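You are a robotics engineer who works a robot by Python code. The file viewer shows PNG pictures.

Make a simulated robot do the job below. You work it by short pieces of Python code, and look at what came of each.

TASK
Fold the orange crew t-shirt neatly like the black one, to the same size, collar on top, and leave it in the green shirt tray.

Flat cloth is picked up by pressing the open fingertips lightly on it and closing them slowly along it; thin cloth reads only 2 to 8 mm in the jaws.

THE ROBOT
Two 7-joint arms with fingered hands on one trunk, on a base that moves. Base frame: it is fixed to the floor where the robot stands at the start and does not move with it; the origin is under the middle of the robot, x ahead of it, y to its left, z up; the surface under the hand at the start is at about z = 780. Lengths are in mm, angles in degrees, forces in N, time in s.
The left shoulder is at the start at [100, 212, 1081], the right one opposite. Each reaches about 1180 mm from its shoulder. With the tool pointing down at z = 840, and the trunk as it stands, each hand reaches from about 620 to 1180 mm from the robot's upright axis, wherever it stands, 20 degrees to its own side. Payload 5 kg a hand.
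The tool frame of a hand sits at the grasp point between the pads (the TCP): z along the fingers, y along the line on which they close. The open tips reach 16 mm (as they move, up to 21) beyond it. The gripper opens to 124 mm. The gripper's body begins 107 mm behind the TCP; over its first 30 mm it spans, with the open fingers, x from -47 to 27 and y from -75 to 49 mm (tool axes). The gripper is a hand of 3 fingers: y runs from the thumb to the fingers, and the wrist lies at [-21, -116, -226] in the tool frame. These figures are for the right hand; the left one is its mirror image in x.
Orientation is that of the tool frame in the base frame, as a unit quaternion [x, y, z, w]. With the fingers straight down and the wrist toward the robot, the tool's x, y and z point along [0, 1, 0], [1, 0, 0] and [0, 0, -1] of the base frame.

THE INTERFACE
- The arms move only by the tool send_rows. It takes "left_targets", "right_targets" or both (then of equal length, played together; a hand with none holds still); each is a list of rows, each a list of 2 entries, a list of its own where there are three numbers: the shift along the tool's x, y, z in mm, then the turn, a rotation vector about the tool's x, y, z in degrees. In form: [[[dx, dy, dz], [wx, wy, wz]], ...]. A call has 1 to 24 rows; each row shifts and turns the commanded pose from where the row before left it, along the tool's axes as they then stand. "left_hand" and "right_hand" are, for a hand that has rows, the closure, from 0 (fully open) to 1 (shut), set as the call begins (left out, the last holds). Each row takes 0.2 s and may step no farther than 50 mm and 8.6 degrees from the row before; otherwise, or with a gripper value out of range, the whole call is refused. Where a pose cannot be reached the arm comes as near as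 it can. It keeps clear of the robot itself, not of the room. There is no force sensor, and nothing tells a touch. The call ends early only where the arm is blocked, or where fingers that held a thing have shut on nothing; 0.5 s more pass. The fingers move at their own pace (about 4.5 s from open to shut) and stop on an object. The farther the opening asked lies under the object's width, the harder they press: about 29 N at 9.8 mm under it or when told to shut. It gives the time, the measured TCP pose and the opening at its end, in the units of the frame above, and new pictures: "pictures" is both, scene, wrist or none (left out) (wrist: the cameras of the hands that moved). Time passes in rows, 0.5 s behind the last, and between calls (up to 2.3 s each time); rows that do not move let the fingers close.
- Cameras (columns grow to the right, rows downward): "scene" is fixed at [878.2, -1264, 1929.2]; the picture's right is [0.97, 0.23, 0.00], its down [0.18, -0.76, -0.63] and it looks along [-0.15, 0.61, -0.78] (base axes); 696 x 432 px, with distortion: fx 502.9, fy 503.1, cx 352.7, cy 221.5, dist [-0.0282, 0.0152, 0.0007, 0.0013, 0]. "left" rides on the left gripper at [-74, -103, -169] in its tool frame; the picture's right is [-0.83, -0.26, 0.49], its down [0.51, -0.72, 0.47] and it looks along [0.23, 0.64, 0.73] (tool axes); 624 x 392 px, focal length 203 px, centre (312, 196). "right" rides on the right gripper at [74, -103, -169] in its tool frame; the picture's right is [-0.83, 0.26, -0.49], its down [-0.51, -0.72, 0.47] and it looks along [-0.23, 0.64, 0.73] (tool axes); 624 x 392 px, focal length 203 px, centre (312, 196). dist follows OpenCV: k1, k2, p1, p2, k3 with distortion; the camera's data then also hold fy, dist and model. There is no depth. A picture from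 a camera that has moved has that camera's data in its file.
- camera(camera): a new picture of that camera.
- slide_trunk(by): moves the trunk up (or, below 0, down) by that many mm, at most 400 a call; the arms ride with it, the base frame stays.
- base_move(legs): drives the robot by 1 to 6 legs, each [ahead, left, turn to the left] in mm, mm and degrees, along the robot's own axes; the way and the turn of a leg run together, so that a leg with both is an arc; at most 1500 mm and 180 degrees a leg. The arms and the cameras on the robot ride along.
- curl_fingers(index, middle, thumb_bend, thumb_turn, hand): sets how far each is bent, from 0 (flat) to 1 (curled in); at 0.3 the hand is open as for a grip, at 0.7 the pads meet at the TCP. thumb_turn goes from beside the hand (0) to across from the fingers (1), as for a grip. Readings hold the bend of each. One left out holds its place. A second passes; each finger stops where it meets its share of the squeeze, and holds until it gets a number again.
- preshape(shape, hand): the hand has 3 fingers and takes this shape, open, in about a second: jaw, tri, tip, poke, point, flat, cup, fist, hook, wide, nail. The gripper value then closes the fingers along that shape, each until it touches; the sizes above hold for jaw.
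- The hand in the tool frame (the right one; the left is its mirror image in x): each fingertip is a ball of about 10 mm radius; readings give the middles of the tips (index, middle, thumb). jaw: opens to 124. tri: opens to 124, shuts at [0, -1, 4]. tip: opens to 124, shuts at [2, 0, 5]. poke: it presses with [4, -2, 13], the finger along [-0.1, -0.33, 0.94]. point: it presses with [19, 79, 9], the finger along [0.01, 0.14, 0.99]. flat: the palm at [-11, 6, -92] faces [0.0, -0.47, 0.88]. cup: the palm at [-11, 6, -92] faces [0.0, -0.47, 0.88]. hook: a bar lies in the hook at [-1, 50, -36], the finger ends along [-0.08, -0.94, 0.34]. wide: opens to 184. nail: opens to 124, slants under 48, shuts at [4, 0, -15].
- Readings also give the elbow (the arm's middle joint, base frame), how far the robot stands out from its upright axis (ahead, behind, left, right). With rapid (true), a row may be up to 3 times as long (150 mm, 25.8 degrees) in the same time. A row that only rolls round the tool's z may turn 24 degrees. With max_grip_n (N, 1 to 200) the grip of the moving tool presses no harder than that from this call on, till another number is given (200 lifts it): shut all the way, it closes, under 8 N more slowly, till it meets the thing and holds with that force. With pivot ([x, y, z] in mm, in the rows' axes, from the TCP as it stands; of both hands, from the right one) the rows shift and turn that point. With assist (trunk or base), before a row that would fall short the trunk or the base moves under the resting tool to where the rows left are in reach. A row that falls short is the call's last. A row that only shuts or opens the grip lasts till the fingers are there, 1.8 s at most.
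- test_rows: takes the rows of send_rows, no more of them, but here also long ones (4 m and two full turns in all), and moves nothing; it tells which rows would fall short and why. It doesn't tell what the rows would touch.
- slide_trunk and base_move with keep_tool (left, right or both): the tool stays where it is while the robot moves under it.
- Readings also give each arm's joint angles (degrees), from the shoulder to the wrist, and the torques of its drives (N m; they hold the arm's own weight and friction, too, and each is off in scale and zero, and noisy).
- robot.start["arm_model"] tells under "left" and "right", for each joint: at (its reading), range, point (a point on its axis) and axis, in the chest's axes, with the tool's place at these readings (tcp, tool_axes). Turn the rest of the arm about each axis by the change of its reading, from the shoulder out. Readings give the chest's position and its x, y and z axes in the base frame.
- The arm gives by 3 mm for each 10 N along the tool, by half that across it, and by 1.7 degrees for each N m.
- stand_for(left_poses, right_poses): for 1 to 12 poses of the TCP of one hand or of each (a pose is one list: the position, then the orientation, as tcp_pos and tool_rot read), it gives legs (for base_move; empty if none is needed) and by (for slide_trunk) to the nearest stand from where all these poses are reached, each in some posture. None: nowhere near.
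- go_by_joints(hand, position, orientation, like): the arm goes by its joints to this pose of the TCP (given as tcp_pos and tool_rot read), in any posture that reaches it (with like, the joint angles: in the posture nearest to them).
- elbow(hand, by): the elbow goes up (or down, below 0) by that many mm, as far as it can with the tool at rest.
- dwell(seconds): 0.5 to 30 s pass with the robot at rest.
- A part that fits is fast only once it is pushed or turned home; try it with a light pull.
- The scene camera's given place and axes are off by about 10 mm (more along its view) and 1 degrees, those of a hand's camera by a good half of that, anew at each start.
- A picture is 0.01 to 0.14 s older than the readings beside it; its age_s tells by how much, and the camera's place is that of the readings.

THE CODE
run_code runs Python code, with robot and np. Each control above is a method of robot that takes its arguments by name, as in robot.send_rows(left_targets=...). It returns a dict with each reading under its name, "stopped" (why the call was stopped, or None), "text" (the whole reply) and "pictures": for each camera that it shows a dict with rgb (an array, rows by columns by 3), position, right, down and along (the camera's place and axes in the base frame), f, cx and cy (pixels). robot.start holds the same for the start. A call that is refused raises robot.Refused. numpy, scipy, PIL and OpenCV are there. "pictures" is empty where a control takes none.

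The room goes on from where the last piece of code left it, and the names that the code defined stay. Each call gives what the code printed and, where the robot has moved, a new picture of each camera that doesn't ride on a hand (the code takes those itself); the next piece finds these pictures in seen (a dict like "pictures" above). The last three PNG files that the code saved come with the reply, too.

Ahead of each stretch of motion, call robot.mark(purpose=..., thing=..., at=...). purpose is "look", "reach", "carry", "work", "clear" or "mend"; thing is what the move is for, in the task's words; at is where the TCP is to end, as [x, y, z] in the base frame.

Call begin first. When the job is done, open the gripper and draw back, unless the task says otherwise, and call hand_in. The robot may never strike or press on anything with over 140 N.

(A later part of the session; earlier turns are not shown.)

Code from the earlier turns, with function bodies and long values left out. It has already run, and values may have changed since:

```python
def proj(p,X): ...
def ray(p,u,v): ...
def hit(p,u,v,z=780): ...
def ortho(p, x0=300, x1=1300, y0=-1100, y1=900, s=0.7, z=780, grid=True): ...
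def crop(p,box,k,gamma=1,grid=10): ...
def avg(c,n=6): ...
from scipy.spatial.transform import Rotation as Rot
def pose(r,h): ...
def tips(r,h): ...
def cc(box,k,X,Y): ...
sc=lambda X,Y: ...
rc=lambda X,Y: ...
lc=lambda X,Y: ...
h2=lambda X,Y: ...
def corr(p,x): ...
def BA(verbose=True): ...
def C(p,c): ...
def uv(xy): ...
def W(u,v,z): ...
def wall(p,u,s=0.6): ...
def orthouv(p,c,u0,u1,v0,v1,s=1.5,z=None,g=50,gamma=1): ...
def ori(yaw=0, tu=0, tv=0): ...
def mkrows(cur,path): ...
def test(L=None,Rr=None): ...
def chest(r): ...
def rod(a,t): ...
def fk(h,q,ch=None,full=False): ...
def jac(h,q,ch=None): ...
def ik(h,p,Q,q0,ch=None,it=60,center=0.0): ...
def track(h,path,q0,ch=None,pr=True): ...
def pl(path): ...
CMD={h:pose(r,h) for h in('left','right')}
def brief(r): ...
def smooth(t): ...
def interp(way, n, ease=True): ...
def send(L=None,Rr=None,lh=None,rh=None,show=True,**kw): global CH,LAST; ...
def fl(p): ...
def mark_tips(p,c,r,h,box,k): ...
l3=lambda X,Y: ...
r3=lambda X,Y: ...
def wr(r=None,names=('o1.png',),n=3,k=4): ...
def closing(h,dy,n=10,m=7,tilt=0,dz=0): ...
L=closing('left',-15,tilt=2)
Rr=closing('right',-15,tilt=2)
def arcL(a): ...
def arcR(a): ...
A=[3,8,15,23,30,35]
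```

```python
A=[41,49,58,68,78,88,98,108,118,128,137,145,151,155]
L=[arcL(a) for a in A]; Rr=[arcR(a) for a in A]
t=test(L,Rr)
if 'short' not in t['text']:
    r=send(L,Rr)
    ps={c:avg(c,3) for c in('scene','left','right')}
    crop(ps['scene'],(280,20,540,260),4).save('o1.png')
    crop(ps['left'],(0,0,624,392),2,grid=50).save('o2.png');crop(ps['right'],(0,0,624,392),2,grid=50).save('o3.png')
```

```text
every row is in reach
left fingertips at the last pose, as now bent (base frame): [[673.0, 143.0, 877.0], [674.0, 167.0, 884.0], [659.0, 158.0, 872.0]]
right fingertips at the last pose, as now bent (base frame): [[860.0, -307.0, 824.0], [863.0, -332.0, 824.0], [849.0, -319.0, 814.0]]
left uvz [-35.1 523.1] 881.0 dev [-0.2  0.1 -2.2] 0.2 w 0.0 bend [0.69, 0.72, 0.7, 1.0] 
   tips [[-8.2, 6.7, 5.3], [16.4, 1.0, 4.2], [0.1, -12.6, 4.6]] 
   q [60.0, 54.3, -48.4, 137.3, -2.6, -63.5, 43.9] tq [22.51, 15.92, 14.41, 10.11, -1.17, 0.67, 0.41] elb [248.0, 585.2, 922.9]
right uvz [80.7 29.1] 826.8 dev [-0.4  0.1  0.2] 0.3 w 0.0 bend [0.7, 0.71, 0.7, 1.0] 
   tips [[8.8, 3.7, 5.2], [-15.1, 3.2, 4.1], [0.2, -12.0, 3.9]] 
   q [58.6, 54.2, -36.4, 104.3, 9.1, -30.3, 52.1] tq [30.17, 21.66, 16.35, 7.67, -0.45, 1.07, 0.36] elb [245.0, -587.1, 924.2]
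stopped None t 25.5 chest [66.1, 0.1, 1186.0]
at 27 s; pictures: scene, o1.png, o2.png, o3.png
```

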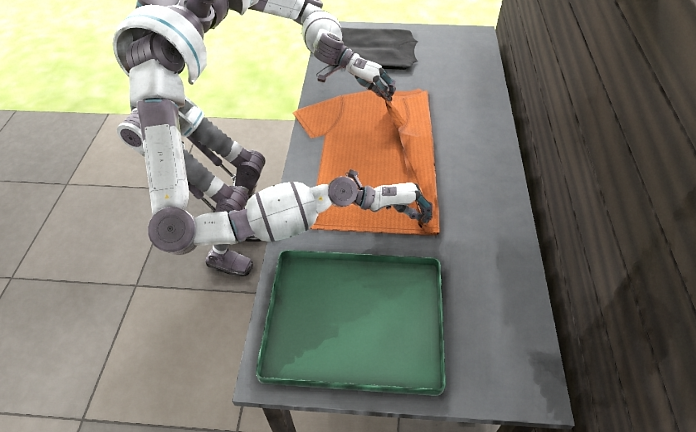

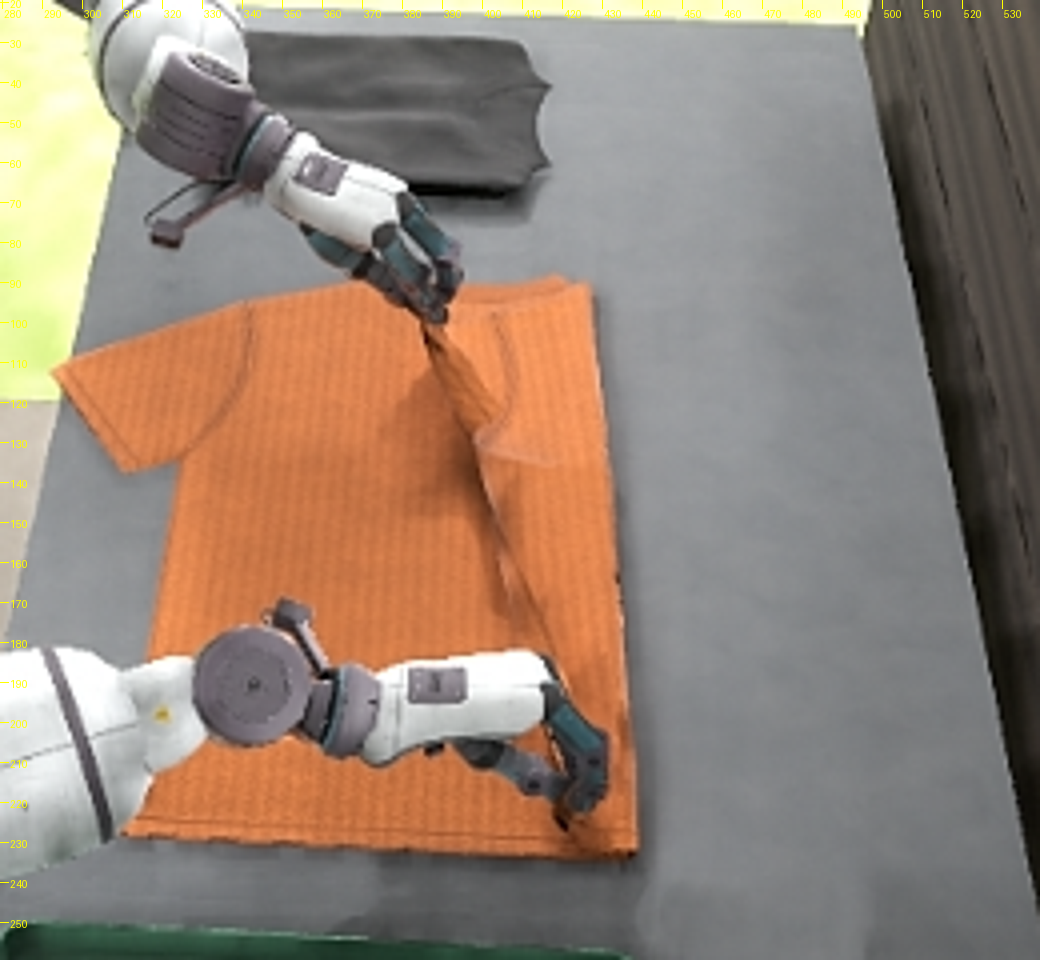

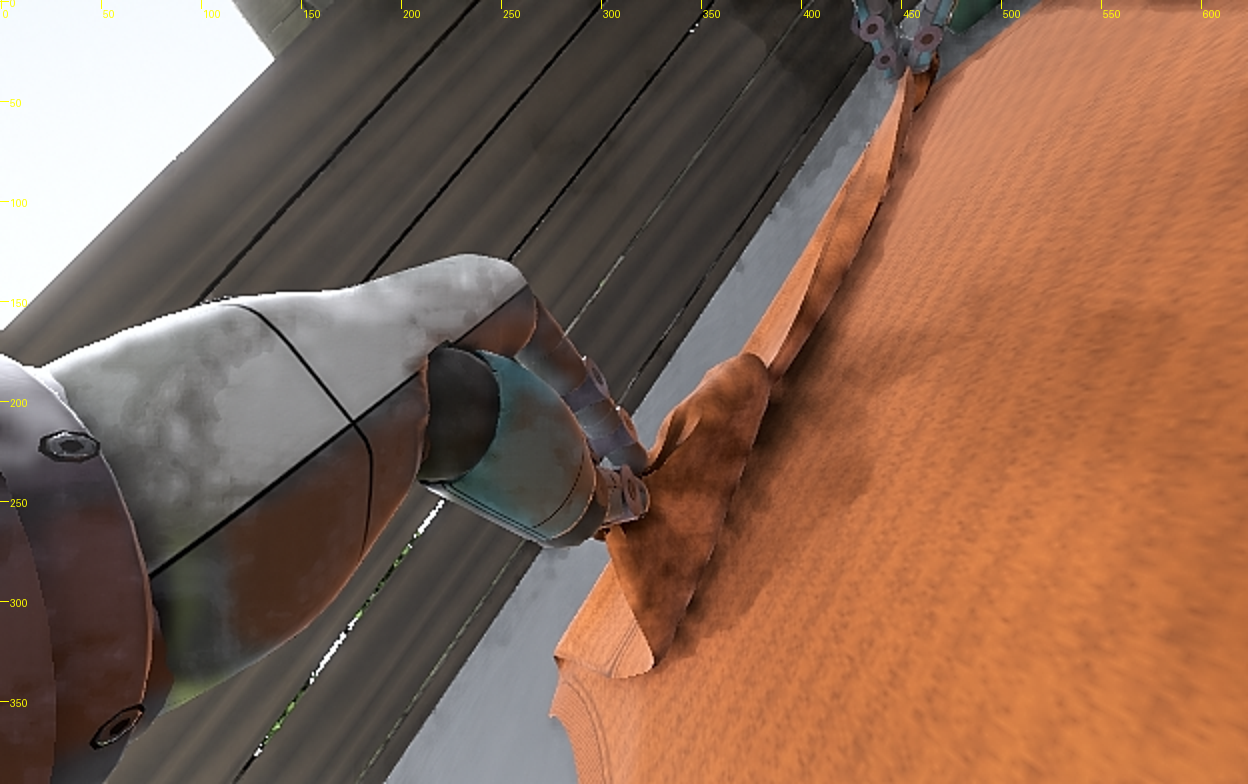

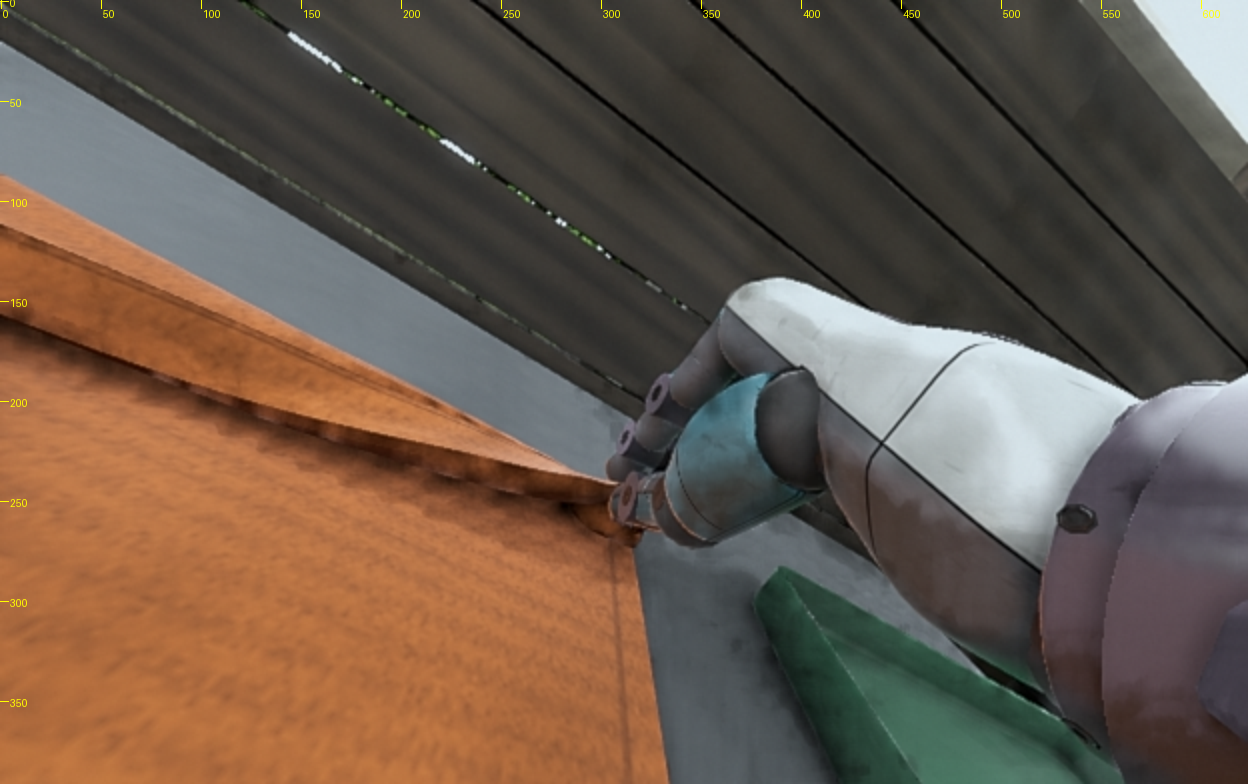

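```python
ZT=780
orthouv(ps['scene'],'scene',-400,250,-80,1200,s=1.2,z=ZT+6).save('o1.png')
crop(ps['scene'],(390,190,450,245),14).save('o2.png')
crop(ps['right'],(240,200,360,300),8).save('o3.png')
```

```text
at 27 s; pictures: o1.png, o2.png, o3.png
```

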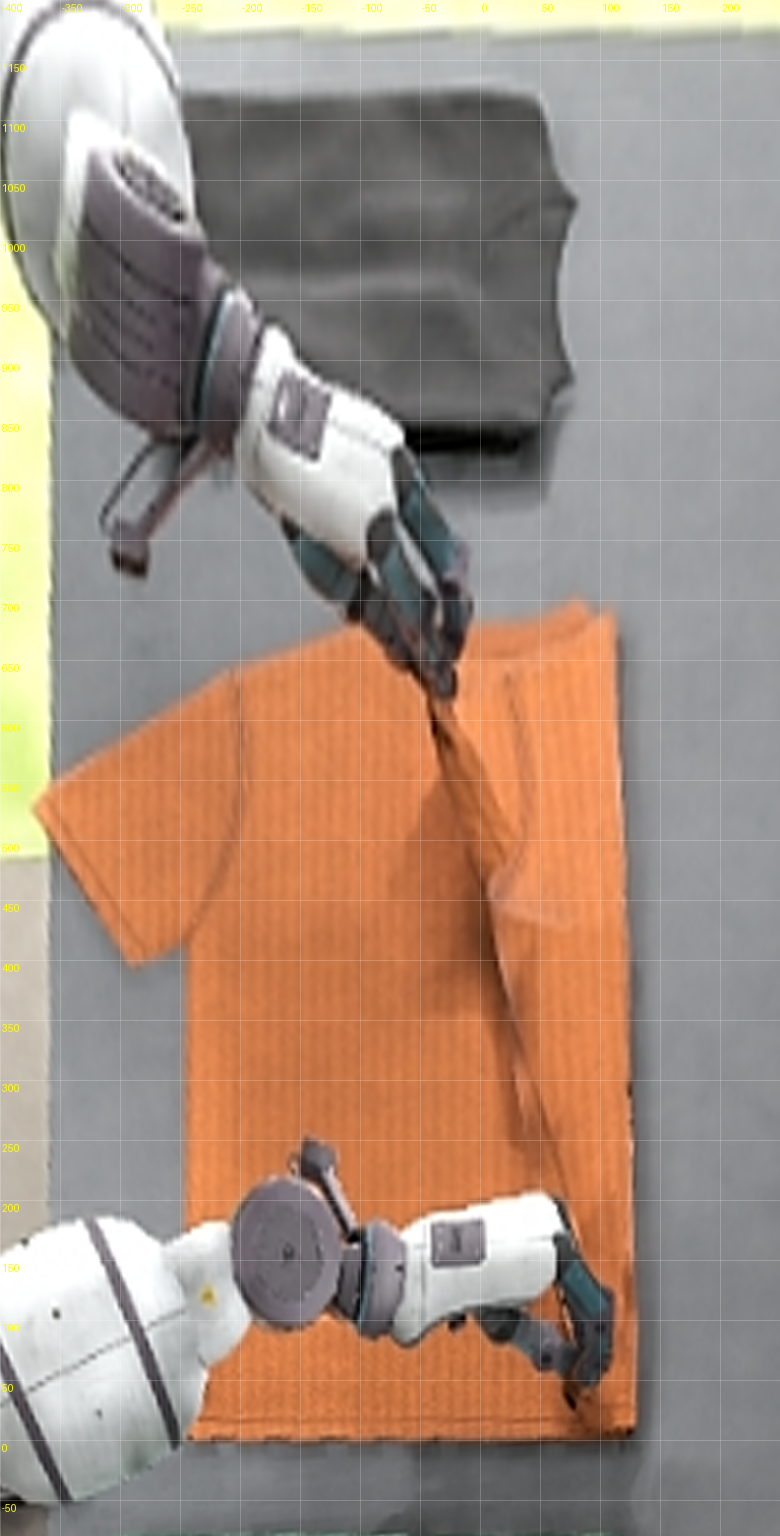

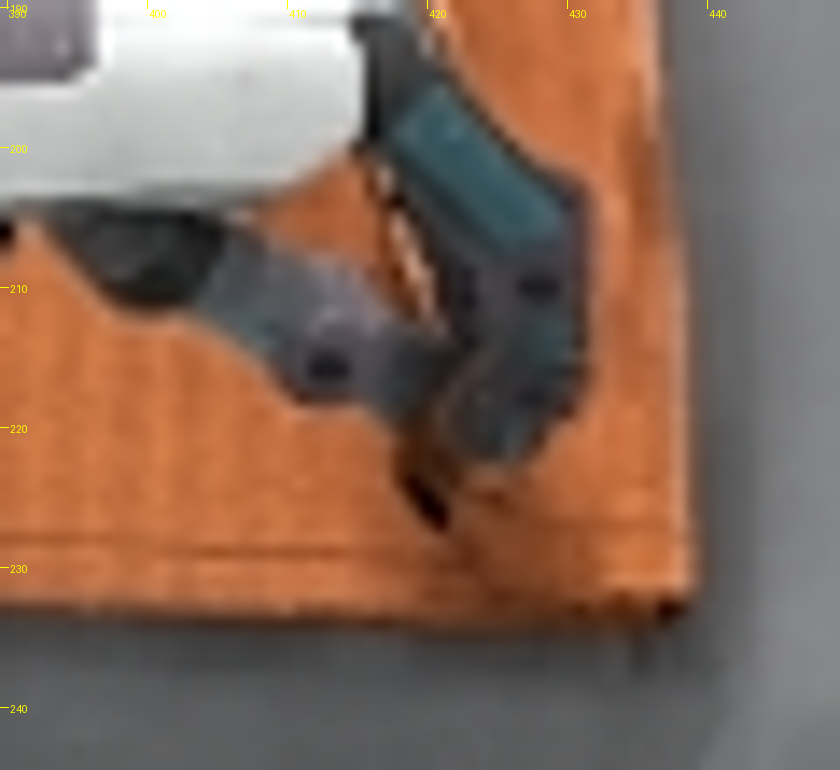

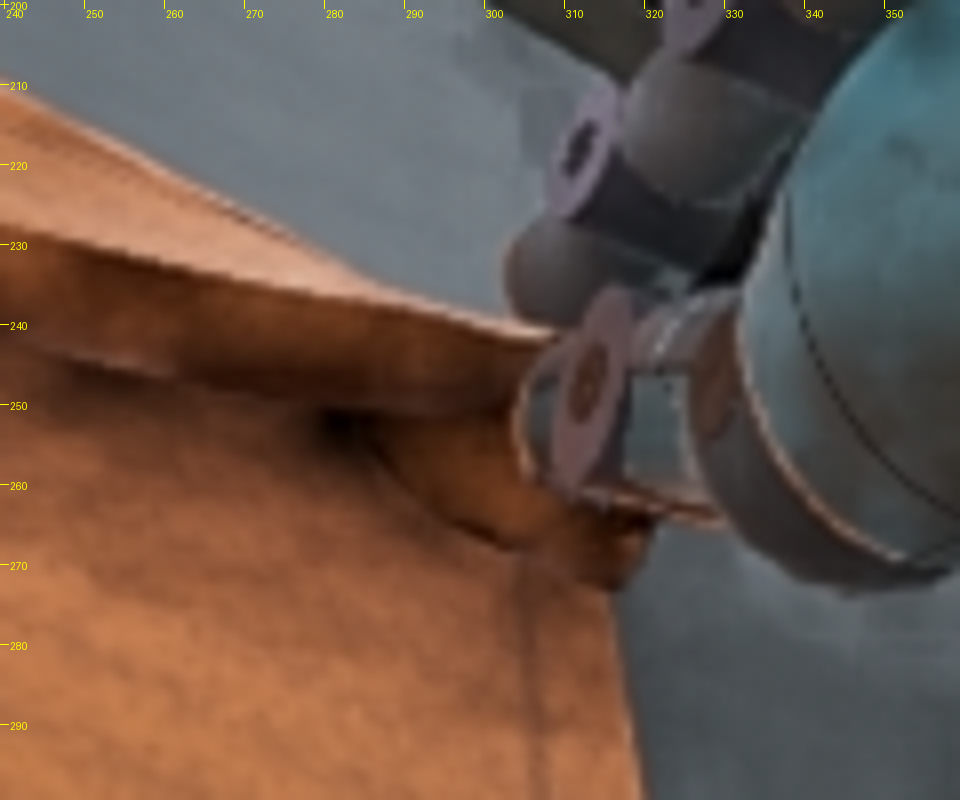

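```python
robot.mark(purpose='mend',thing='orange t-shirt: move the far crease out to the width of the black one',at=fl(W(-56,523,813)))
Lp=[(-20,900,37),(10,930,35),(42,960,32),(75,985,29),(108,1000,26),(135,992,24),(152,976,24),(150,977,24),(128,988,25),(104,970,27),(76,942,30),(48,914,33),(20,886,35),(-8,858,37),(-32,834,39),(-48,820,40),(-55,815,40)]
Rp=[(86,832,37),(96,842,35),(106,851,32),(116,857,29),(127,860,26),(138,854,24),(147,845,24),(146,846,24),(132,851,25),(122,848,27),(112,841,30),(102,832,33),(93,823,35),(85,815,37),(78,809,39),(73,805,40),(71,804,40)]
L=[(W(u,523,z),ori(-32,t)) for u,z,t in Lp]; Rr=[(W(u,29,z),ori(0,t)) for u,z,t in Rp]
r=send(L,Rr)
def look(u0=-400,u1=250,v0=-80,v1=780,s=1.4,wrist=True):
    global ps
    ps={c:avg(c,3) for c in(('scene','left','right') if wrist else ('scene',))}
    orthouv(ps['scene'],'scene',u0,u1,v0,v1,s=s,z=ZT+6).save('o1.png')
    if wrist:
        crop(ps['left'],(0,0,624,392),2,grid=50).save('o2.png');crop(ps['right'],(0,0,624,392),2,grid=50).save('o3.png')
look()
```

```text
left uvz [-55.1 522.5] 813.1 dev [-0.1 -0.5 -1.9] 0.5 w 0.0 bend [0.69, 0.72, 0.7, 1.0] 
   tips [[-8.2, 6.7, 5.3], [16.4, 1.0, 4.2], [0.1, -12.6, 4.6]] 
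   q [50.1, 52.9, -49.3, 134.8, -17.3, -58.0, 48.1] tq [18.89, 16.28, 12.11, 12.12, -1.23, 0.42, 0.37] elb [203.9, 577.0, 888.9]
right uvz [71.3 28.9] 804.0 dev [ 0.3 -0.1  0. ] 0.2 w 0.0 bend [0.7, 0.71, 0.7, 1.0] 
   tips [[8.8, 3.7, 5.2], [-15.1, 3.2, 4.1], [0.2, -12.0, 3.9]] 
   q [53.7, 52.9, -33.9, 104.0, 0.5, -27.0, 56.9] tq [28.77, 22.95, 15.21, 8.28, -0.46, 0.97, 0.27] elb [226.0, -581.1, 905.0]
stopped None t 30.3 chest [66.2, -0.0, 1186.0]
at 32 s; pictures: scene, o1.png, o2.png, o3.png
```

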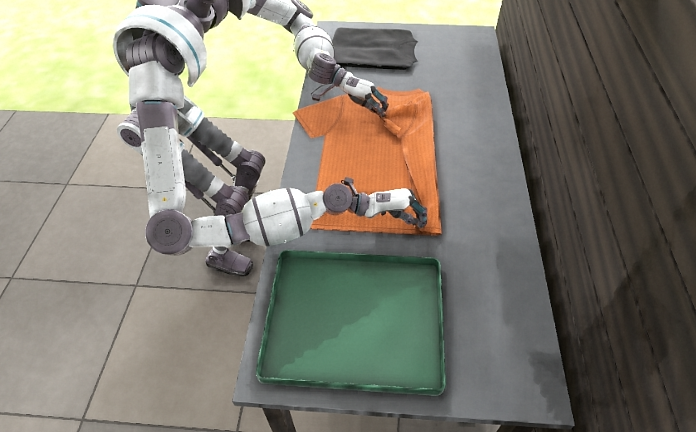

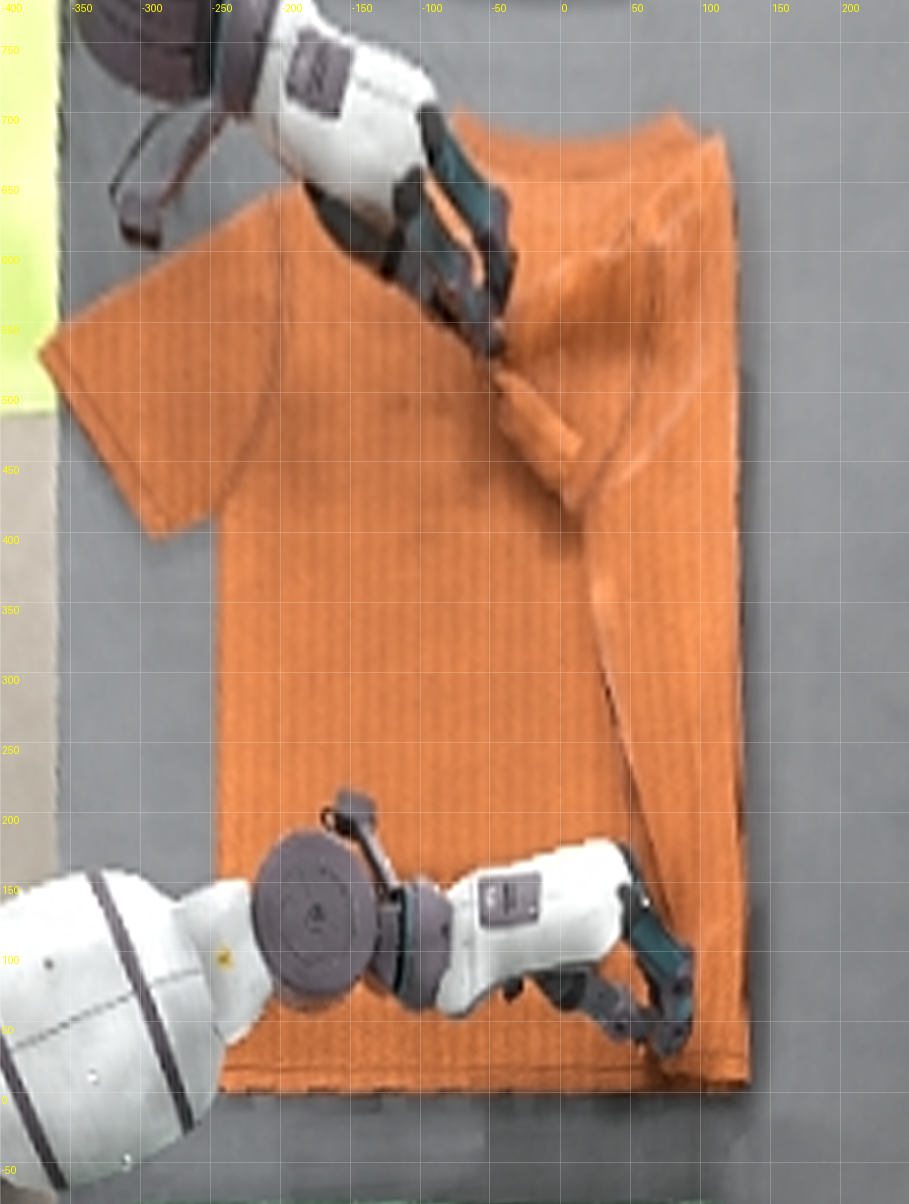

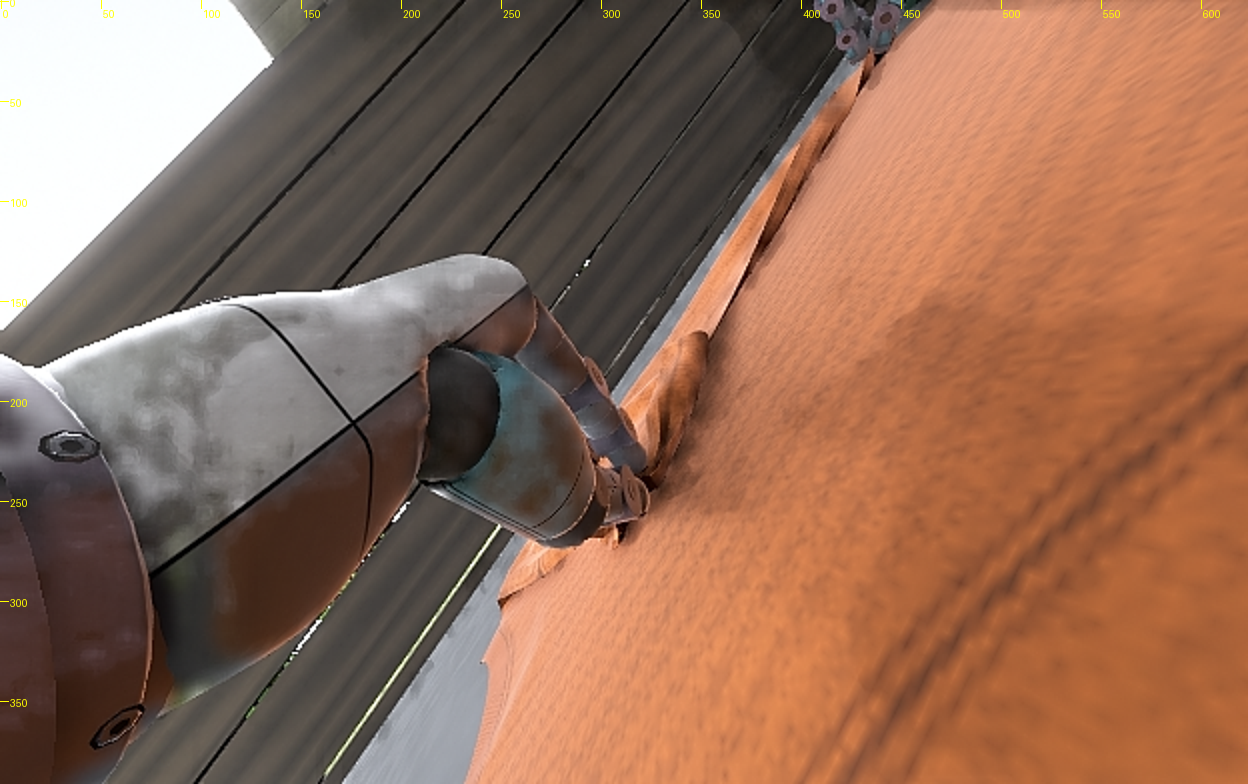

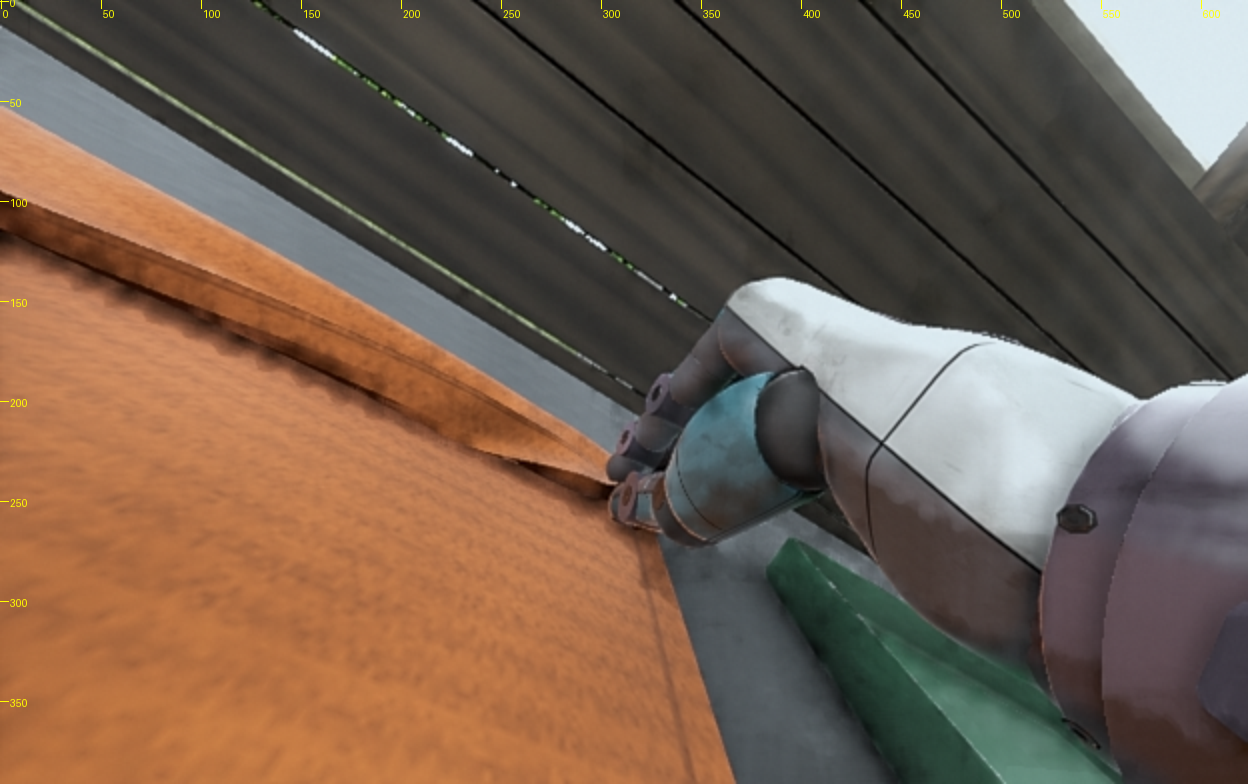

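```python
p=avg('scene',8)
crop(p,(355,75,455,175),11).save('o1.png')
crop(ps['left'],(230,130,390,330),6).save('o2.png')
```

```text
at 32 s; pictures: o1.png, o2.png
```

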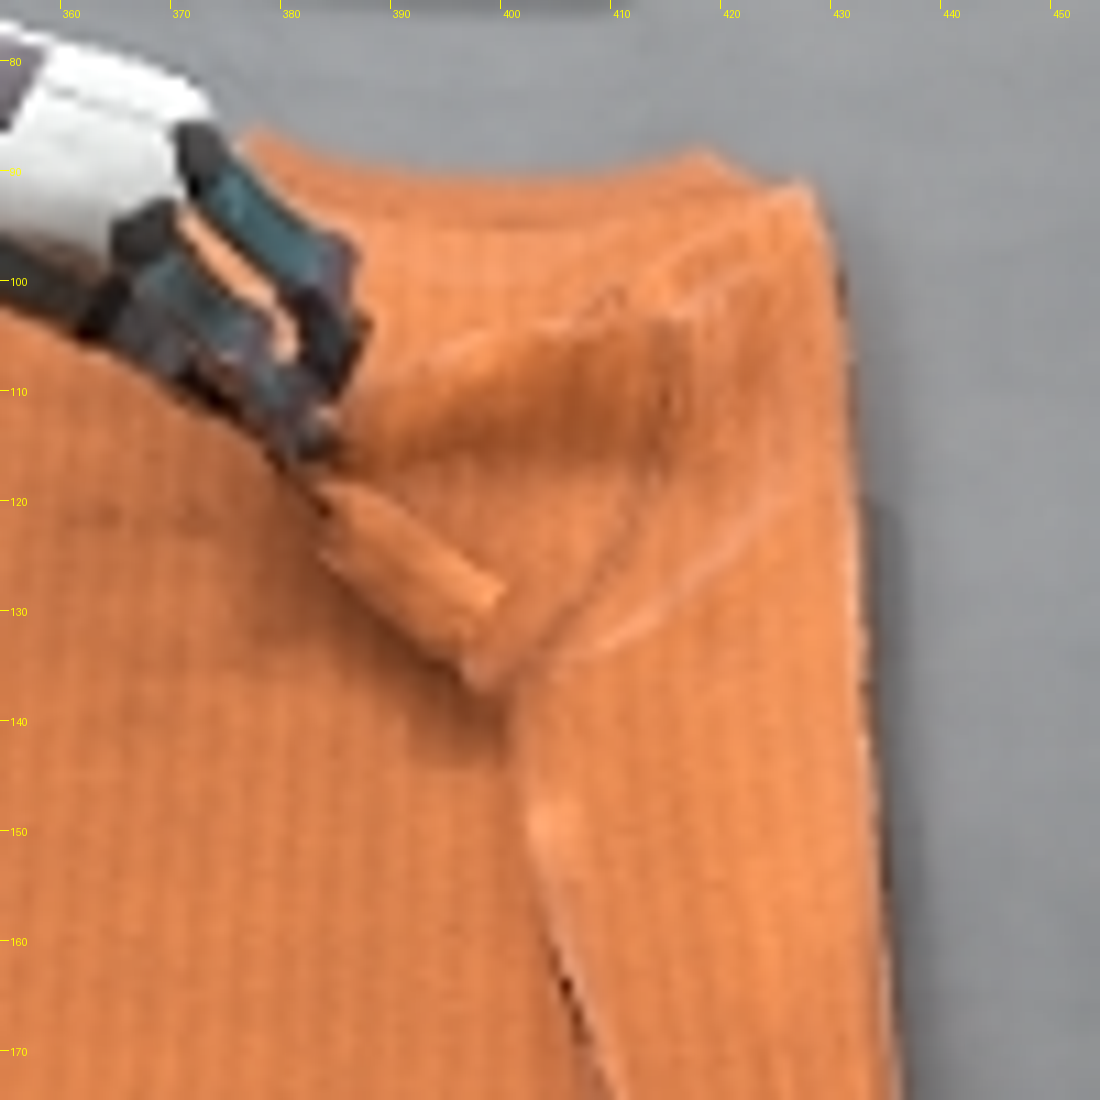

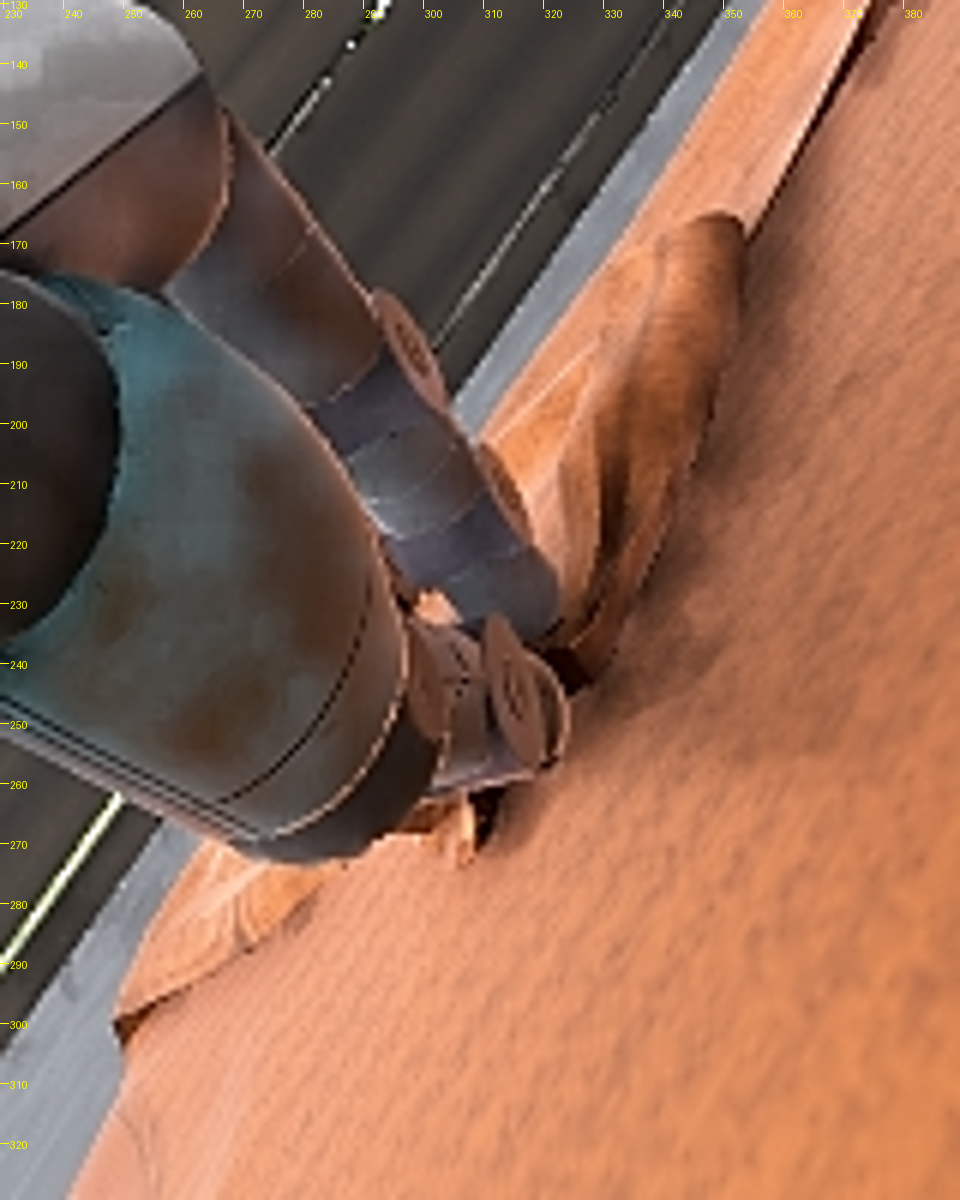

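```python
robot.mark(purpose='work',thing='orange t-shirt: draw the far sleeve flat',at=fl(W(-70,521,814)))
r=send([(W(-62,522,815),ori(-32,40)),(W(-70,521,814),ori(-32,40))],[(W(70,29,804),ori(0,40)),(W(69,29,804),ori(0,40))],show=False)
robot.mark(purpose='clear',thing='orange t-shirt, far side laid down',at=fl(W(-100,521,890)))
Lp=[(-70,815,40),(-71,817,40),(-73,819,40),(-77,821,40),(-84,824,39),(-93,830,37),(-100,843,32),(-102,860,26),(-101,878,20),(-100,890,15)]
Rp=[(69,805,40),(68,807,40),(66,809,40),(62,811,40),(55,814,39),(45,820,37),(35,832,32),(27,848,26),(22,866,20),(20,880,15)]
r=send([(W(u,521,z),ori(-32,t)) for u,z,t in Lp],[(W(u,29,z),ori(0,t)) for u,z,t in Rp],.67,.67)
look()
```

```text
left uvz [-100.1  521. ] 887.8 dev [-0.1 -0.  -2.2] 0.3 w 41.9 bend [0.57, 0.57, 0.56, 1.0] 
   tips [[-8.8, 30.5, 4.4], [16.2, 29.7, 4.6], [-0.3, -31.1, 2.7]] 
   q [66.3, 53.2, -43.7, 140.8, 28.6, -79.2, 40.7] tq [23.2, 14.96, 13.29, 7.87, -0.95, 0.87, 0.45] elb [278.8, 580.0, 939.1]
right uvz [20.1 29.3] 880.4 dev [0.1 0.3 0.4] 0.1 w 41.7 bend [0.57, 0.57, 0.56, 1.0] 
   tips [[8.2, 29.1, 4.5], [-16.2, 30.2, 5.4], [0.6, -31.2, 3.1]] 
   q [75.6, 62.7, -46.3, 110.9, 42.8, -53.9, 38.2] tq [31.03, 19.26, 17.12, 3.62, -0.6, 1.25, 0.33] elb [270.2, -624.9, 1019.0]
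stopped None t 35.7 chest [66.1, -0.1, 1186.2]
at 36 s; pictures: scene, o1.png, o2.png, o3.png
```

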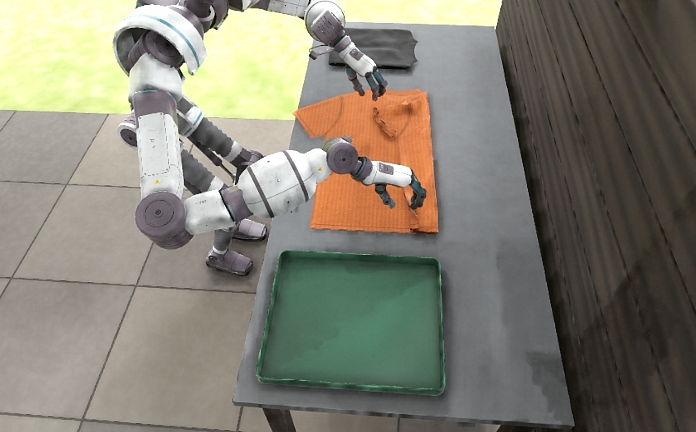

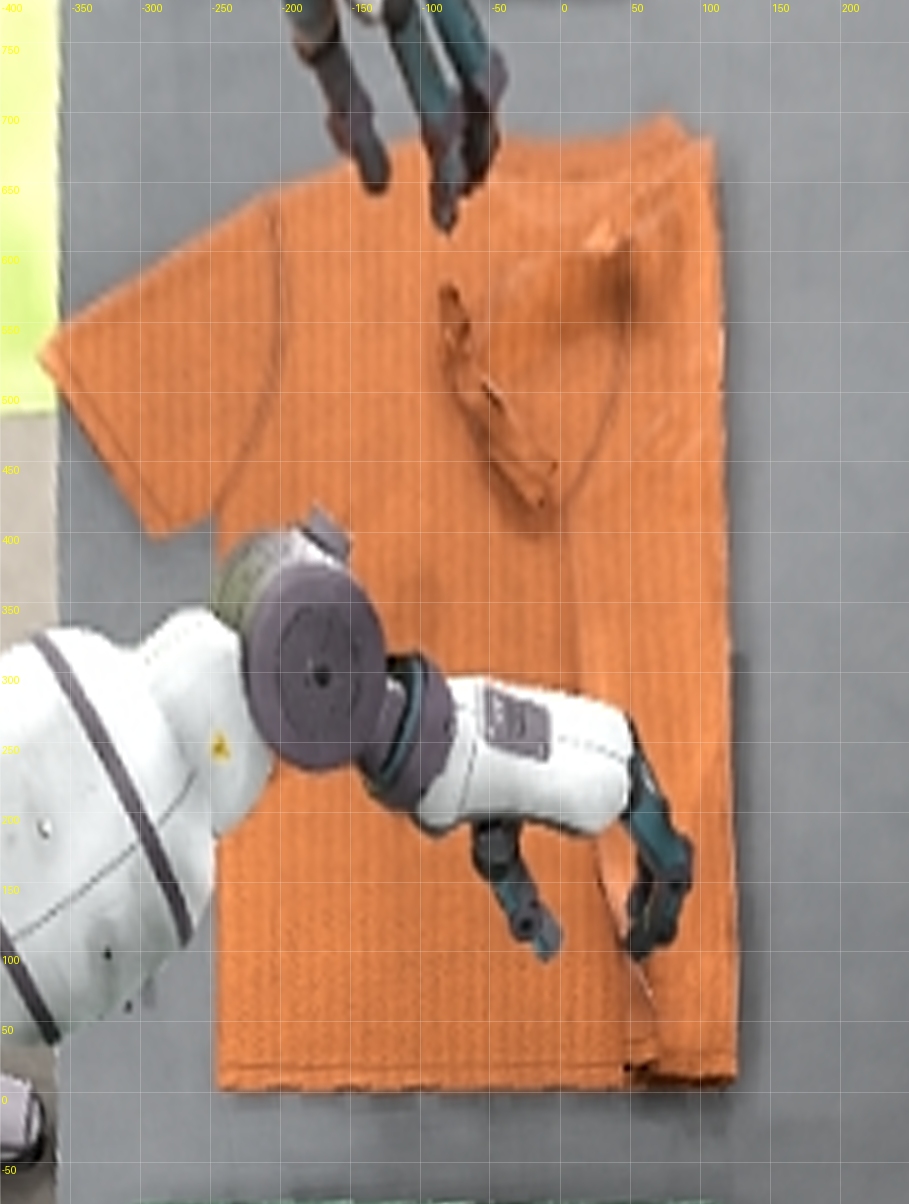

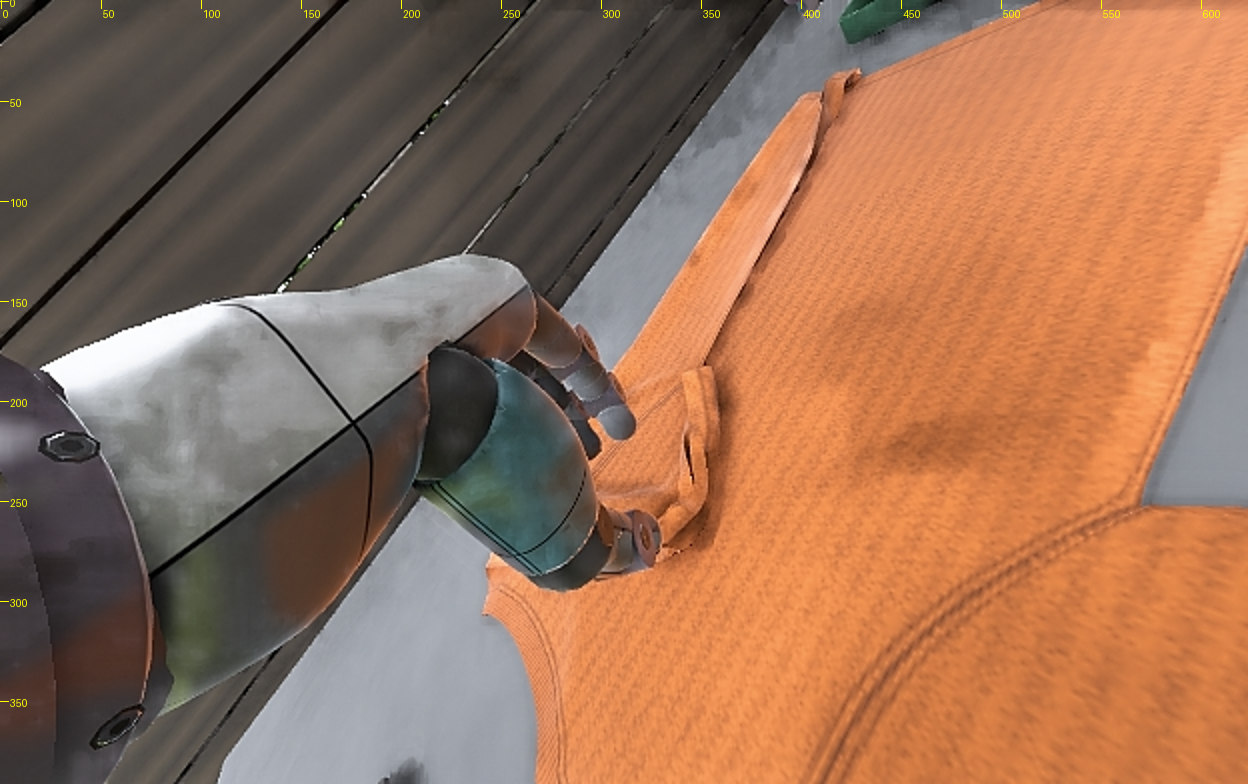

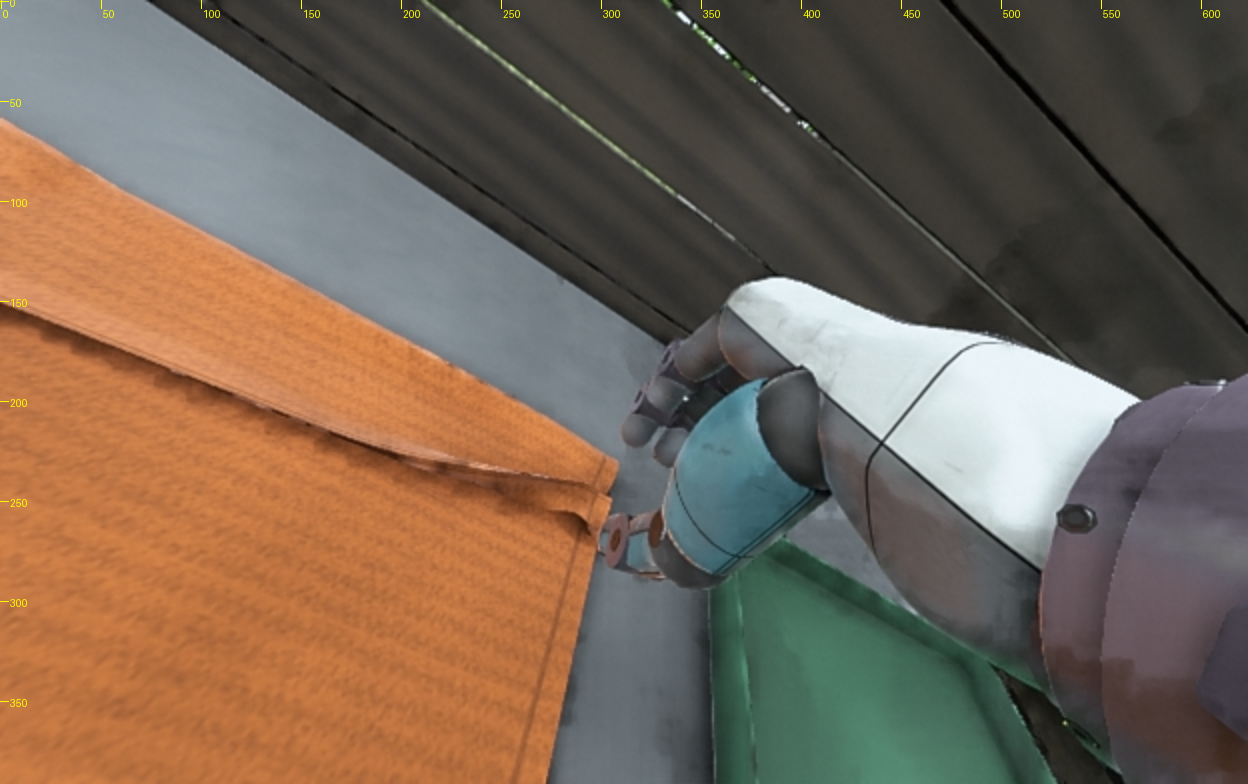

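```python
ps={c:avg(c,8) for c in('scene','left','right')}
crop(ps['right'],(160,180,330,300),8).save('o1.png')
crop(ps['left'],(230,10,460,320),4).save('o2.png')
crop(ps['scene'],(360,80,450,240),7).save('o3.png')
```

```text
at 36 s; pictures: o1.png, o2.png, o3.png
```

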